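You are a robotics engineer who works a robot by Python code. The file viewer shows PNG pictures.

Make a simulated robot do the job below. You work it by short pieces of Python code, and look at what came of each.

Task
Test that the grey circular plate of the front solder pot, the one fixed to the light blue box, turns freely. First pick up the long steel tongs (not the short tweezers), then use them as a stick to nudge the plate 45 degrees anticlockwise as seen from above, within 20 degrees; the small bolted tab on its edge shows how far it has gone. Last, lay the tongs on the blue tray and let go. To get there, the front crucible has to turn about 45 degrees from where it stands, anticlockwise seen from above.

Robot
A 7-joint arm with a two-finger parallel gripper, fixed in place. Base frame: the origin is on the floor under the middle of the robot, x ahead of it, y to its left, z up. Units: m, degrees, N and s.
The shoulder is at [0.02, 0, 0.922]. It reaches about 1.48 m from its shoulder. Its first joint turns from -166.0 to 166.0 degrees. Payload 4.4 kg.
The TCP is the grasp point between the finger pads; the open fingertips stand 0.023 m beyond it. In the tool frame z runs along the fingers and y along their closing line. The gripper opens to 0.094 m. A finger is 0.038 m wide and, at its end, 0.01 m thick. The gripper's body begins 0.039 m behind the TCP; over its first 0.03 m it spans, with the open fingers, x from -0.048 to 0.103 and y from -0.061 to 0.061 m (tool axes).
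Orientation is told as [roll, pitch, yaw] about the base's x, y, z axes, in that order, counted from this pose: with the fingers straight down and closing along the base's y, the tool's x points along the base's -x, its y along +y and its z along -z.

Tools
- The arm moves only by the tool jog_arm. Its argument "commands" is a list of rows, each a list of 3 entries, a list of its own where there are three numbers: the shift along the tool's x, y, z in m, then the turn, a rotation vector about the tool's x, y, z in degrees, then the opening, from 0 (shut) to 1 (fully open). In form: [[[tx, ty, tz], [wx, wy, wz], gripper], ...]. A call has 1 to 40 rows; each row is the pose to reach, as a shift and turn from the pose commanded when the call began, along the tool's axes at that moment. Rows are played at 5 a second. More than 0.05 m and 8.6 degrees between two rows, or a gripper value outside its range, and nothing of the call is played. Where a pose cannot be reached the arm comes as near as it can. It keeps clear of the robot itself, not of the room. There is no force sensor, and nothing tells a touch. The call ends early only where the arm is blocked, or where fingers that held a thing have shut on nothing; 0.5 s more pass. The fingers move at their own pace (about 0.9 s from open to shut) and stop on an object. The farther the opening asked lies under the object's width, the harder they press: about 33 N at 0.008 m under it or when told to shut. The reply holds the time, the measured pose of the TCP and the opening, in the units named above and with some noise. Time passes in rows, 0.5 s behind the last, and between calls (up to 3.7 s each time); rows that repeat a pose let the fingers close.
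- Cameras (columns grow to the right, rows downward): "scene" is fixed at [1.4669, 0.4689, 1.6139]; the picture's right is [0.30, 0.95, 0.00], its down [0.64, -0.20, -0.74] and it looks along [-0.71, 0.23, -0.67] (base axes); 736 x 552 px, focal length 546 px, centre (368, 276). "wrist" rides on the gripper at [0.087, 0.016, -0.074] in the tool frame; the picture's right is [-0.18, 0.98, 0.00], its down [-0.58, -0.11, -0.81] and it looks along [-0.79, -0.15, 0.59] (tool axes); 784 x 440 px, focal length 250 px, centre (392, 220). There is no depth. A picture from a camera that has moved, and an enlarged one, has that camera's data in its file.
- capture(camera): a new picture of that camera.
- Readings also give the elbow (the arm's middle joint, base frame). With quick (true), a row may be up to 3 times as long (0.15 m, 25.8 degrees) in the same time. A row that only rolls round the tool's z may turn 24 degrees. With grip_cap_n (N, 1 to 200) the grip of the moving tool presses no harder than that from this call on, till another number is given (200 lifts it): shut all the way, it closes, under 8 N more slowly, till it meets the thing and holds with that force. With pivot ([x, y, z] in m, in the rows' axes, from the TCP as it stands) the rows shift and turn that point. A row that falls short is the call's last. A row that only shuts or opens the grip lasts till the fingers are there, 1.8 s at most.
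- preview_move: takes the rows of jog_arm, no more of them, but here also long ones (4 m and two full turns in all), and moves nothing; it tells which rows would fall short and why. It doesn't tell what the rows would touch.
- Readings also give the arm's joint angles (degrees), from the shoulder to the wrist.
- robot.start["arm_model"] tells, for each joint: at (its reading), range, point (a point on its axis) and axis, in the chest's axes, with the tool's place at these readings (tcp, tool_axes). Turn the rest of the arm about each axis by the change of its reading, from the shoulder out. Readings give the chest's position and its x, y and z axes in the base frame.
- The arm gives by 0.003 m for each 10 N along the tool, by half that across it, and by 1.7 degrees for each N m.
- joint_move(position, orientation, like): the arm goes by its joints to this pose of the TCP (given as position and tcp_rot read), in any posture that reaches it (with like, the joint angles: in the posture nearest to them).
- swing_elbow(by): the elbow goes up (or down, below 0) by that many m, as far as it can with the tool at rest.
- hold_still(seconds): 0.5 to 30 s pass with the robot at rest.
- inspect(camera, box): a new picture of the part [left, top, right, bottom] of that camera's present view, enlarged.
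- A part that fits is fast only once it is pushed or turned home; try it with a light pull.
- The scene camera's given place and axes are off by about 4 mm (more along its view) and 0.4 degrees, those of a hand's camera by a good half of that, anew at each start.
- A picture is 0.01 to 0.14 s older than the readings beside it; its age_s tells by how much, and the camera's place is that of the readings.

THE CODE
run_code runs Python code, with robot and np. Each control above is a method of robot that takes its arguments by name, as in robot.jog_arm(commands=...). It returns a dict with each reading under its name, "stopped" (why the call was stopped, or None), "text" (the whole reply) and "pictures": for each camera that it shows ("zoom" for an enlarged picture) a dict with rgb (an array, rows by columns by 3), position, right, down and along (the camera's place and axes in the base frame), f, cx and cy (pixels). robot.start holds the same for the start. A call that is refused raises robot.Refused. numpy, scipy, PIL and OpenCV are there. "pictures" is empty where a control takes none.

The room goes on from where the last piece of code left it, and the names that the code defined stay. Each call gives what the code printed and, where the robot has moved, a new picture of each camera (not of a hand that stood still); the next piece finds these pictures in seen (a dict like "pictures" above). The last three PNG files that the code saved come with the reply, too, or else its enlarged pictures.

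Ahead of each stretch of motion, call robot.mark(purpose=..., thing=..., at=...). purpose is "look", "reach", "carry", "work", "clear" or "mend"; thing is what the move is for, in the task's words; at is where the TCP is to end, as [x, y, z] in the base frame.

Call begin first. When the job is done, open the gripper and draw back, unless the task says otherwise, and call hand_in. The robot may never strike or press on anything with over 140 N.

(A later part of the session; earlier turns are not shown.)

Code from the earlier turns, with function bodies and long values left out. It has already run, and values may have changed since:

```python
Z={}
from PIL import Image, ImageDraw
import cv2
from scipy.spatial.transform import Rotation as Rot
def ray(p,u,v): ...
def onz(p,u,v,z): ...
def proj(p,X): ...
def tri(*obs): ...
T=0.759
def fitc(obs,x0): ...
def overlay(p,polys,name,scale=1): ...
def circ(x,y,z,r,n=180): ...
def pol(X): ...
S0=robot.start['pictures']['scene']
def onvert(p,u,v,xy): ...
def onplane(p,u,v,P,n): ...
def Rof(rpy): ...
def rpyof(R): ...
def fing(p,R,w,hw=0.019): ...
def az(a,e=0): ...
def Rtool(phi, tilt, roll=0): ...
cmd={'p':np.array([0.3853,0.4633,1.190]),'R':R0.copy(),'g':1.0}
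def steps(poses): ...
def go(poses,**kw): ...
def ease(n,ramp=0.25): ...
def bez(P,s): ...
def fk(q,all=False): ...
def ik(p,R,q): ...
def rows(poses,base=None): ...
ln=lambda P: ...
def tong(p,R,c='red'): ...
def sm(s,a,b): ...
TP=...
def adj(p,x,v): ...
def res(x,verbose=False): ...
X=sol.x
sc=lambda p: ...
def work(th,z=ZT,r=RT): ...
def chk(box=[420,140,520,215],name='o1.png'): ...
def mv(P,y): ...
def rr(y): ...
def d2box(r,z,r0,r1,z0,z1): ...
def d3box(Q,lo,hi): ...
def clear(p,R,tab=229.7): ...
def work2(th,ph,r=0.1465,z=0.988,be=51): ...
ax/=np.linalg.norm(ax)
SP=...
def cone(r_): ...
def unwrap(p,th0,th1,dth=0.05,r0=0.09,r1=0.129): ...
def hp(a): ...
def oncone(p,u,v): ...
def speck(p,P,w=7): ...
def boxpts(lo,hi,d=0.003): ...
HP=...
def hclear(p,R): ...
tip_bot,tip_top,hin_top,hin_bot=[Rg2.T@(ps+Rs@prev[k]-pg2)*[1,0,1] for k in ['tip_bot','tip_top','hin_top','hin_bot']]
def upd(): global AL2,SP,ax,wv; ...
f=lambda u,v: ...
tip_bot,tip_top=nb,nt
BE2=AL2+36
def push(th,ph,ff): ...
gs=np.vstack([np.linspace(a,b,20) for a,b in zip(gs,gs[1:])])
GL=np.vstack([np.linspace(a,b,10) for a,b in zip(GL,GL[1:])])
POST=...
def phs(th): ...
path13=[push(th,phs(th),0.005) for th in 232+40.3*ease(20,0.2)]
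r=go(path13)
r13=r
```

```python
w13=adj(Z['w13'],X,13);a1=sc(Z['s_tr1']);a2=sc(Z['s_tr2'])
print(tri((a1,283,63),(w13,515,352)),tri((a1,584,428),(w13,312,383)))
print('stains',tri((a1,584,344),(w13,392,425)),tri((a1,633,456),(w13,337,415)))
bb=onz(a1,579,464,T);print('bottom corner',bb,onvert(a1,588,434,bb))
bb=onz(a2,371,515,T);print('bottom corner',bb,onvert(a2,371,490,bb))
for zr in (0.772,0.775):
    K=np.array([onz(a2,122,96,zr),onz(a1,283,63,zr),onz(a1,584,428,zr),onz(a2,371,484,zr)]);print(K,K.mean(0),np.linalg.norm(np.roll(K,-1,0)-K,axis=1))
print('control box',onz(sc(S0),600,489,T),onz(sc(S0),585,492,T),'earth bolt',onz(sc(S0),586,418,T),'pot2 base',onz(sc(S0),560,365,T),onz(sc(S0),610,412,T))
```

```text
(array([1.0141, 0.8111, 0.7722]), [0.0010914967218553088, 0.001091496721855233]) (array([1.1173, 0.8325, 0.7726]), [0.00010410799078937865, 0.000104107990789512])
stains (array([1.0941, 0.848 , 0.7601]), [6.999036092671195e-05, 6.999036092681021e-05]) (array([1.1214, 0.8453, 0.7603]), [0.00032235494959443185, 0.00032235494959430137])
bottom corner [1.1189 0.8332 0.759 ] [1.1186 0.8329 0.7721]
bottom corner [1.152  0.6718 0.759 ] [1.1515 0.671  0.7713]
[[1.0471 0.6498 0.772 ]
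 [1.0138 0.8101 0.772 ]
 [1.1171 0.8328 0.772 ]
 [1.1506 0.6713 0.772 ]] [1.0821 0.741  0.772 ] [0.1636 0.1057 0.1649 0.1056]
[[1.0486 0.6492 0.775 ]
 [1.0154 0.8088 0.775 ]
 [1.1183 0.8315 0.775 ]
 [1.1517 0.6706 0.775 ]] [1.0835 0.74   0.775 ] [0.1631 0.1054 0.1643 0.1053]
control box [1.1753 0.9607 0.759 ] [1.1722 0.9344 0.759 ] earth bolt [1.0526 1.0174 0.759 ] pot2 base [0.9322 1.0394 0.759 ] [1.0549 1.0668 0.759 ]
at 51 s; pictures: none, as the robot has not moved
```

```python
PHT=116; Rt=Rtool(PHT,10.8)
ref_t=hin_bot+ax*0.113
pt=np.array([1.082,0.741,0])-Rt@ref_t; pt[2]=0.7745-(Rt@np.array([0.019,0,0.023]))[2]
tt=pt+Rt@tip_bot;print(pt,'tip',tt,'hinge',pt+Rt@hin_bot)
u1=push(272,103,0.0);u2=work2(271.5,103,0.149,0.996,BE2)
t0=u2[0]+u2[1]@tip_bot
path14=[u1,u2]
for s in ease(26,0.22):
    t=bez([t0,t0+[0,-0.03,0.06],[0.66,0.75,1.07],[0.92,0.75,1.05],tt+[0,-0.03,0.16],tt+[0,0,0.035],tt],s)
    R=Rtool(103+(PHT-103)*sm(s,0.1,0.9),-36+46.8*sm(s,0.08,0.9))
    path14.append((t-R@tip_bot,R,0.0))
for p,R,g in path14:
    P=p+np.vstack([HP[::5],SP[::7]])@R.T;c=clear(p,R,275.1)
    print(p,p+R@tip_bot,c['ring'],c['tab'],np.linalg.norm(P[:,None]-POST,axis=2).min().round(3),d3box(P,[0.76,0.845,0.7],[0.93,1.05,0.96]).min().round(3))
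print(steps(path14));print(robot.preview_move(commands=rows(path14))['text'])
```

```text
[1.0554 0.7955 0.8007] tip [1.0188 0.8706 0.7733] hinge [1.1315 0.6394 0.7722]
[0.666  0.8664 1.0701] [0.6576 0.9027 0.9905] 1.3 2.3 0.043 0.104
[0.6648 0.8644 1.0756] [0.6564 0.9007 0.996 ] 3.6 4.0 0.049 0.106
[0.6648 0.8633 1.0778] [0.6564 0.8995 0.9982] 4.3 4.3 0.051 0.107
[0.6649 0.8592 1.084 ] [0.6565 0.8955 1.0044] 5.8 8.5 0.058 0.11
[0.6656 0.8515 1.0929] [0.6572 0.8878 1.0133] 14.1 19.5 0.067 0.113
[0.6684 0.8397 1.1027] [0.66   0.876  1.0232] 27.5 34.5 0.068 0.115
[0.6752 0.824  1.1113] [0.6666 0.8611 1.0322] 43.9 51.6 0.068 0.115
[0.6875 0.8065 1.1172] [0.6783 0.8453 1.0389] 60.6 68.9 0.069 0.111
[0.7052 0.7891 1.1195] [0.695  0.8305 1.0427] 76.0 85.7 0.072 0.104
[0.7279 0.7732 1.1183] [0.7164 0.8177 1.0434] 90.2 103.5 0.077 0.096
[0.755  0.7595 1.1134] [0.7419 0.8075 1.0411] 103.6 123.0 0.085 0.09
[0.7856 0.7486 1.1048] [0.7705 0.8004 1.0355] 117.2 144.3 0.097 0.087
[0.8185 0.7409 1.0925] [0.8012 0.7965 1.0268] 131.3 167.3 0.114 0.082
[0.8525 0.7364 1.0766] [0.8328 0.7958 1.0149] 146.2 191.6 0.135 0.073
[0.8864 0.7353 1.0573] [0.8642 0.7981 1.0001] 162.1 216.7 0.159 0.061
[0.9191 0.7371 1.0351] [0.8943 0.8029 0.9825] 178.8 242.0 0.181 0.047
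[0.9494 0.7414 1.0103] [0.9222 0.8099 0.9625] 195.2 266.1 0.202 0.033
[0.9765 0.7478 0.9836] [0.947  0.8184 0.9404] 209.8 288.2 0.223 0.027
[0.9999 0.7556 0.9556] [0.9682 0.8278 0.9168] 222.1 309.0 0.244 0.038
[1.019  0.764  0.9272] [0.9856 0.8374 0.8923] 231.9 328.0 0.263 0.052
[1.0337 0.7725 0.8993] [0.9989 0.8467 0.8677] 239.4 345.0 0.275 0.065
[1.0442 0.7803 0.8728] [1.0083 0.855  0.8437] 246.4 359.8 0.286 0.075
[1.0508 0.7868 0.8488] [1.0143 0.8618 0.8212] 253.0 372.3 0.293 0.081
[1.054  0.7915 0.8295] [1.0174 0.8666 0.8022] 258.7 381.9 0.298 0.084
[1.0551 0.7942 0.8155] [1.0185 0.8692 0.7882] 263.1 388.5 0.301 0.085
[1.0554 0.7953 0.8066] [1.0188 0.8703 0.7793] 266.2 392.6 0.303 0.086
[1.0554 0.7955 0.802 ] [1.0188 0.8706 0.7747] 267.9 394.7 0.304 0.086
[1.0554 0.7955 0.8007] [1.0188 0.8706 0.7733] 268.4 395.3 0.304 0.086
(28, np.float64(0.03952890497140166), np.float64(4.061604445244408))
every row is in reach
at 51 s; pictures: scene, wrist
```

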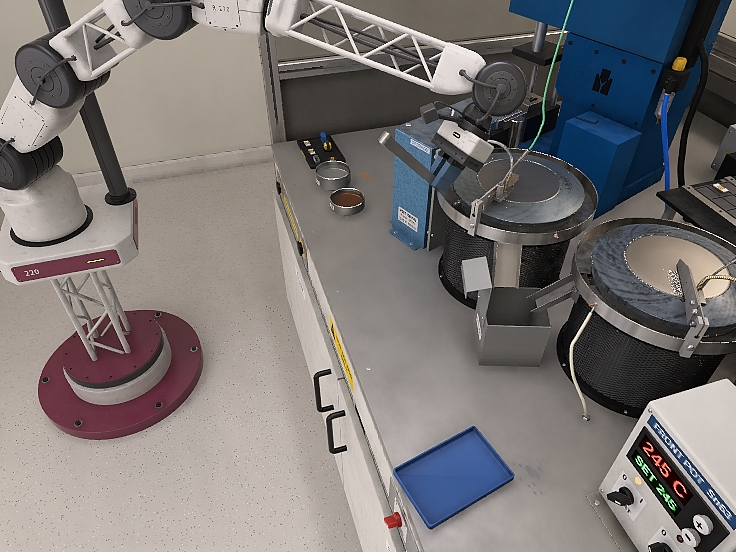

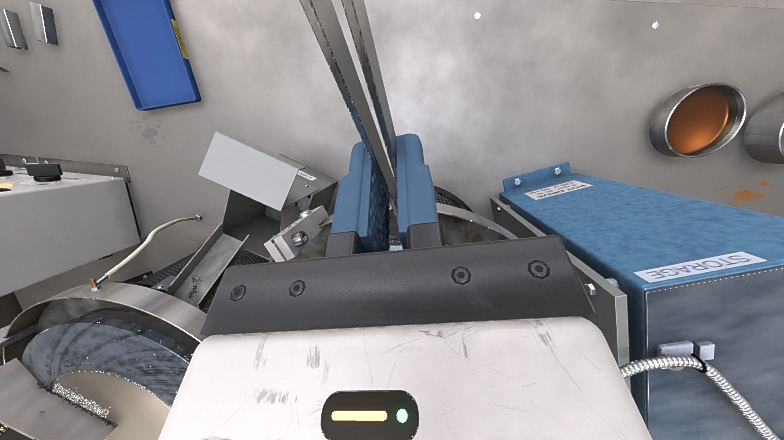

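```python
robot.mark(purpose='carry',thing="long steel tongs to the blue tray",at=pt.tolist())
r=go(path14)
Z['s14']=chk([370,400,550,540])
```

```text
t: 56.4
position: [1.0565, 0.7964, 0.8009]
tcp_rot: [0.0, -10.6, 116.1]
width: 0.0086
joint angles: [-36.2, 80.4, -1.8, 17.9, 10.6, 81.7, -81.3]
elbow: [0.5626, 0.4002, 0.9995]
joints allow a turn about the tool's z of: [250.0, -90.0]
chest position: [0.0006, -0.0, 0.9219]
chest axes: [[1.0, 0.0, 0.0], [0.0, 1.0, 0.0], [0.0, 0.0, 1.0]]
cmd [1.0554 0.7955 0.8007] [  0.  -10.8 116. ] err [0.0011 0.0009 0.0002] [-0.1797 -0.0878  0.1   ]
at 56 s; pictures: scene, wrist, o1.png
```

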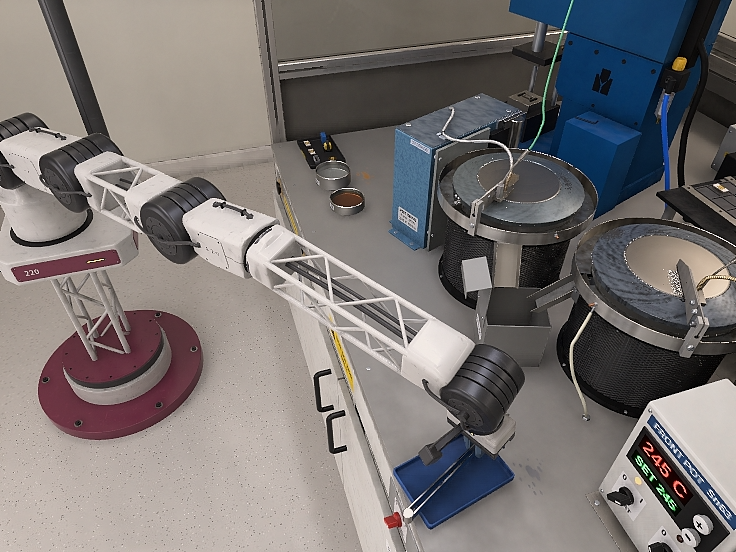

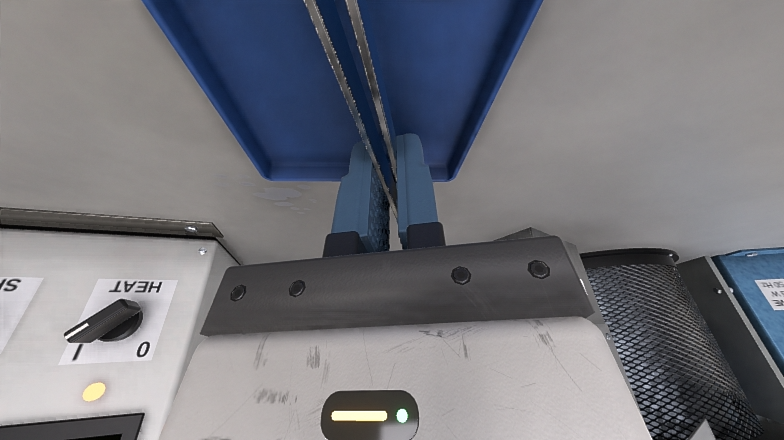

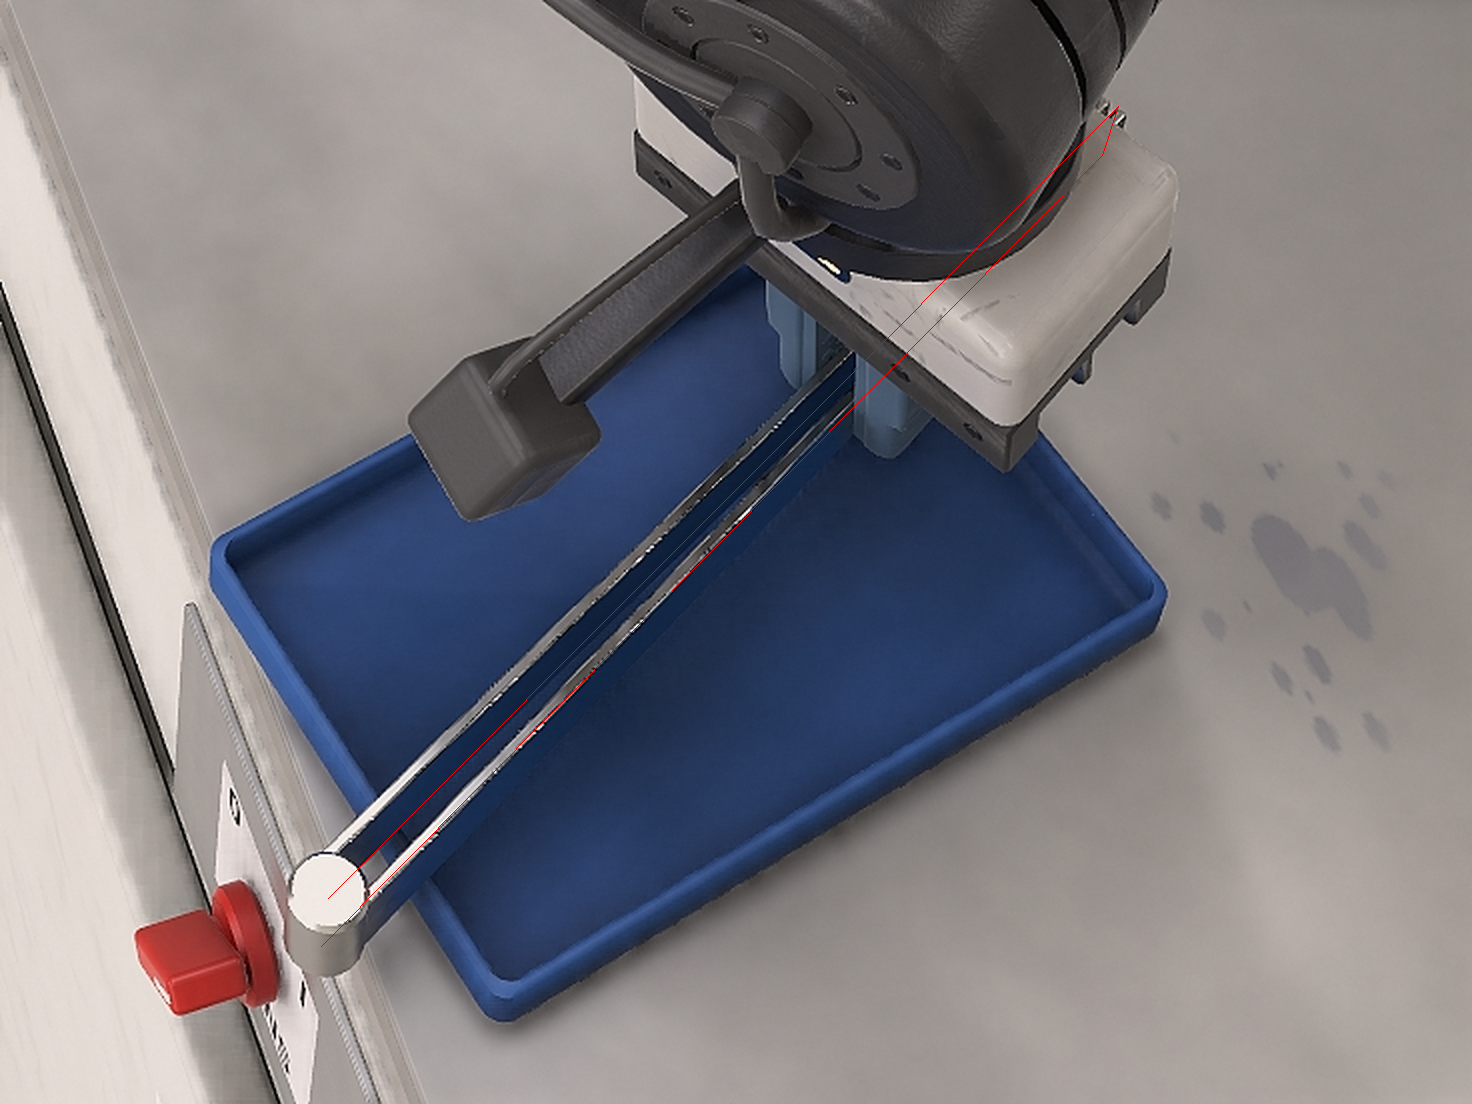

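```python
pe=np.array([1.01,0.73,0.97])
path15=[(pt,Rt,0.3),(pt,Rt,0.55),(pt,Rt,0.8)]+[(bez([pt,pt+[0,0,0.07],pt+[0,0,0.13],pe],s),Rt,1.0) for s in ease(10,0.35)]
print(steps(path15),robot.preview_move(commands=rows(path15))['text'])
robot.mark(purpose='clear',thing="long steel tongs on the blue tray",at=pe.tolist())
r=go(path15)
Z['f1']=robot.inspect(camera='scene',box=[370,390,550,540])['pictures']['zoom']
Z['f2']=robot.inspect(camera='scene',box=[430,135,610,260])['pictures']['zoom']
Z['f3']=robot.inspect(camera='scene',box=[420,160,510,228])['pictures']['zoom']
ref=hp(unwrap(Z['s3'],185,240)); b=hp(unwrap(Z['f3'],220,295)); m=cv2.matchTemplate(b,ref,cv2.TM_CCOEFF_NORMED)[0];print('turn',35+m.argmax()*0.05,m.max())
```

```text
(13, np.float64(0.025794065168768174), np.float64(3.1838605361711618e-15)) every row is in reach
t: 60.4
position: [1.0096, 0.7295, 0.9698]
tcp_rot: [-0.1, -10.6, 116.1]
width: 0.0944
joint angles: [-34.9, 56.4, 5.9, 39.6, 10.9, 76.6, -83.6]
elbow: [0.5156, 0.3446, 1.2261]
joints allow a turn about the tool's z of: [250.0, -80.0]
chest position: [0.0006, -0.0, 0.9219]
chest axes: [[1.0, 0.0, 0.0], [0.0, 1.0, 0.0], [0.0, 0.0, 1.0]]
cmd [1.01 0.73 0.97] [  0.  -10.8 116. ] err [-0.0004 -0.0005 -0.0002] [-0.1365 -0.1761  0.0814]
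turn 45.45 0.49682057
at 60 s; pictures: scene, wrist, 103_zoom.png, 104_zoom.png, 105_zoom.png
```

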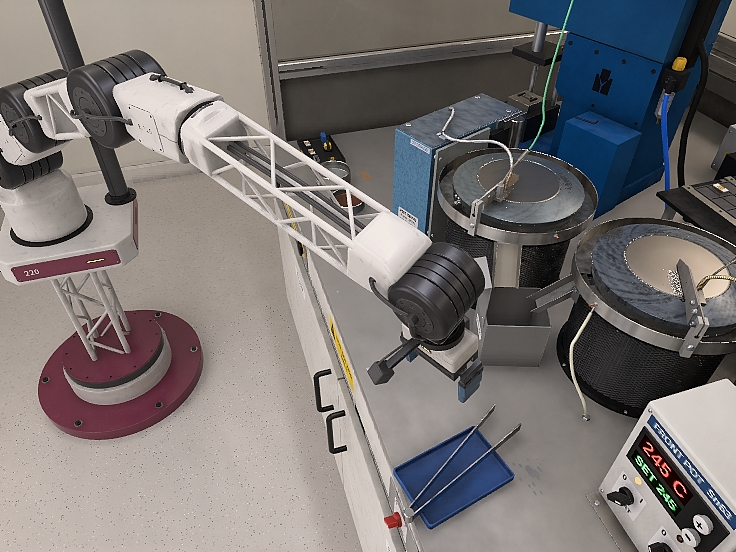

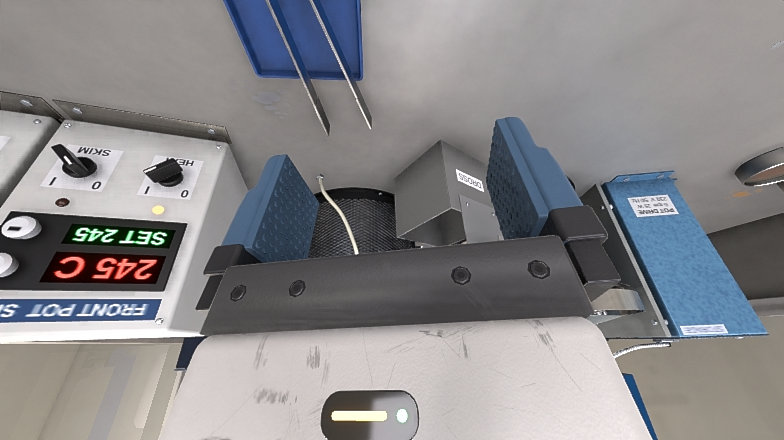

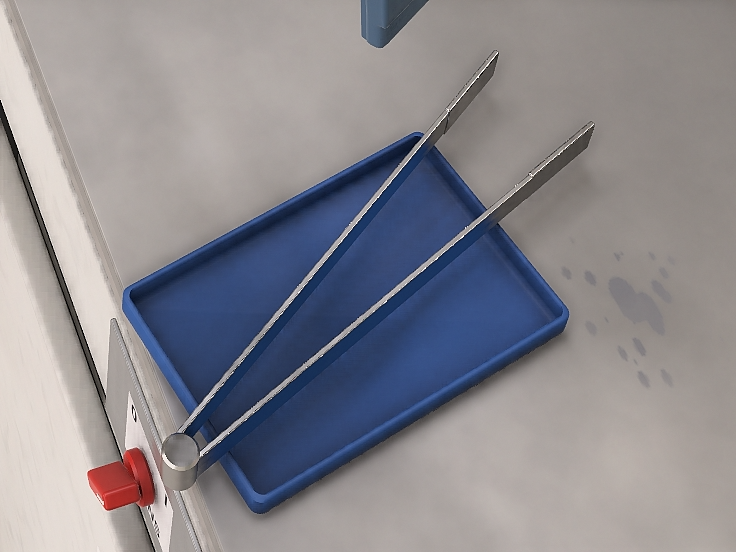

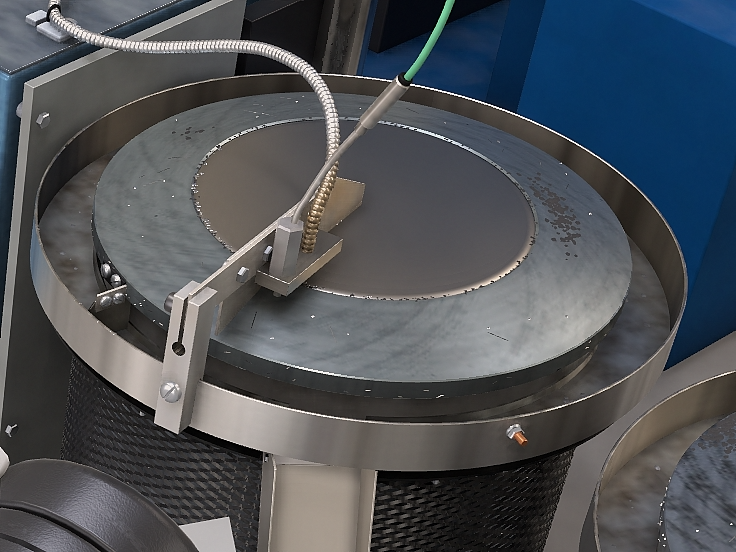

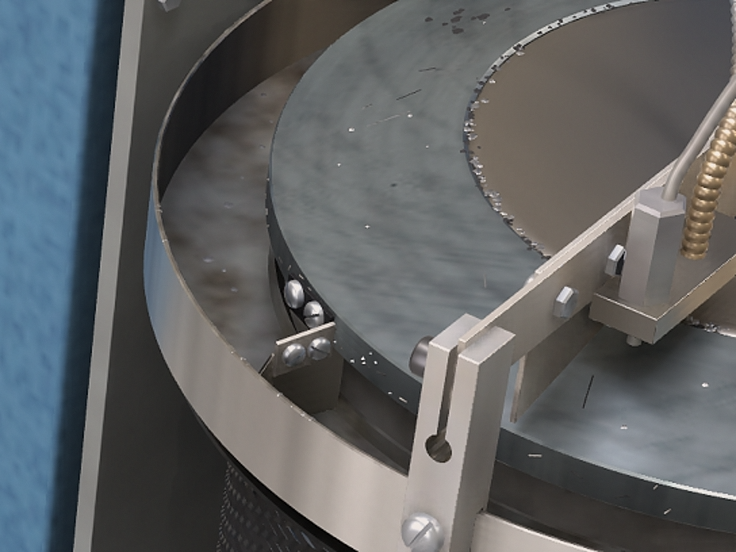

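Request:
hand_in()

```text
Handed in.
```

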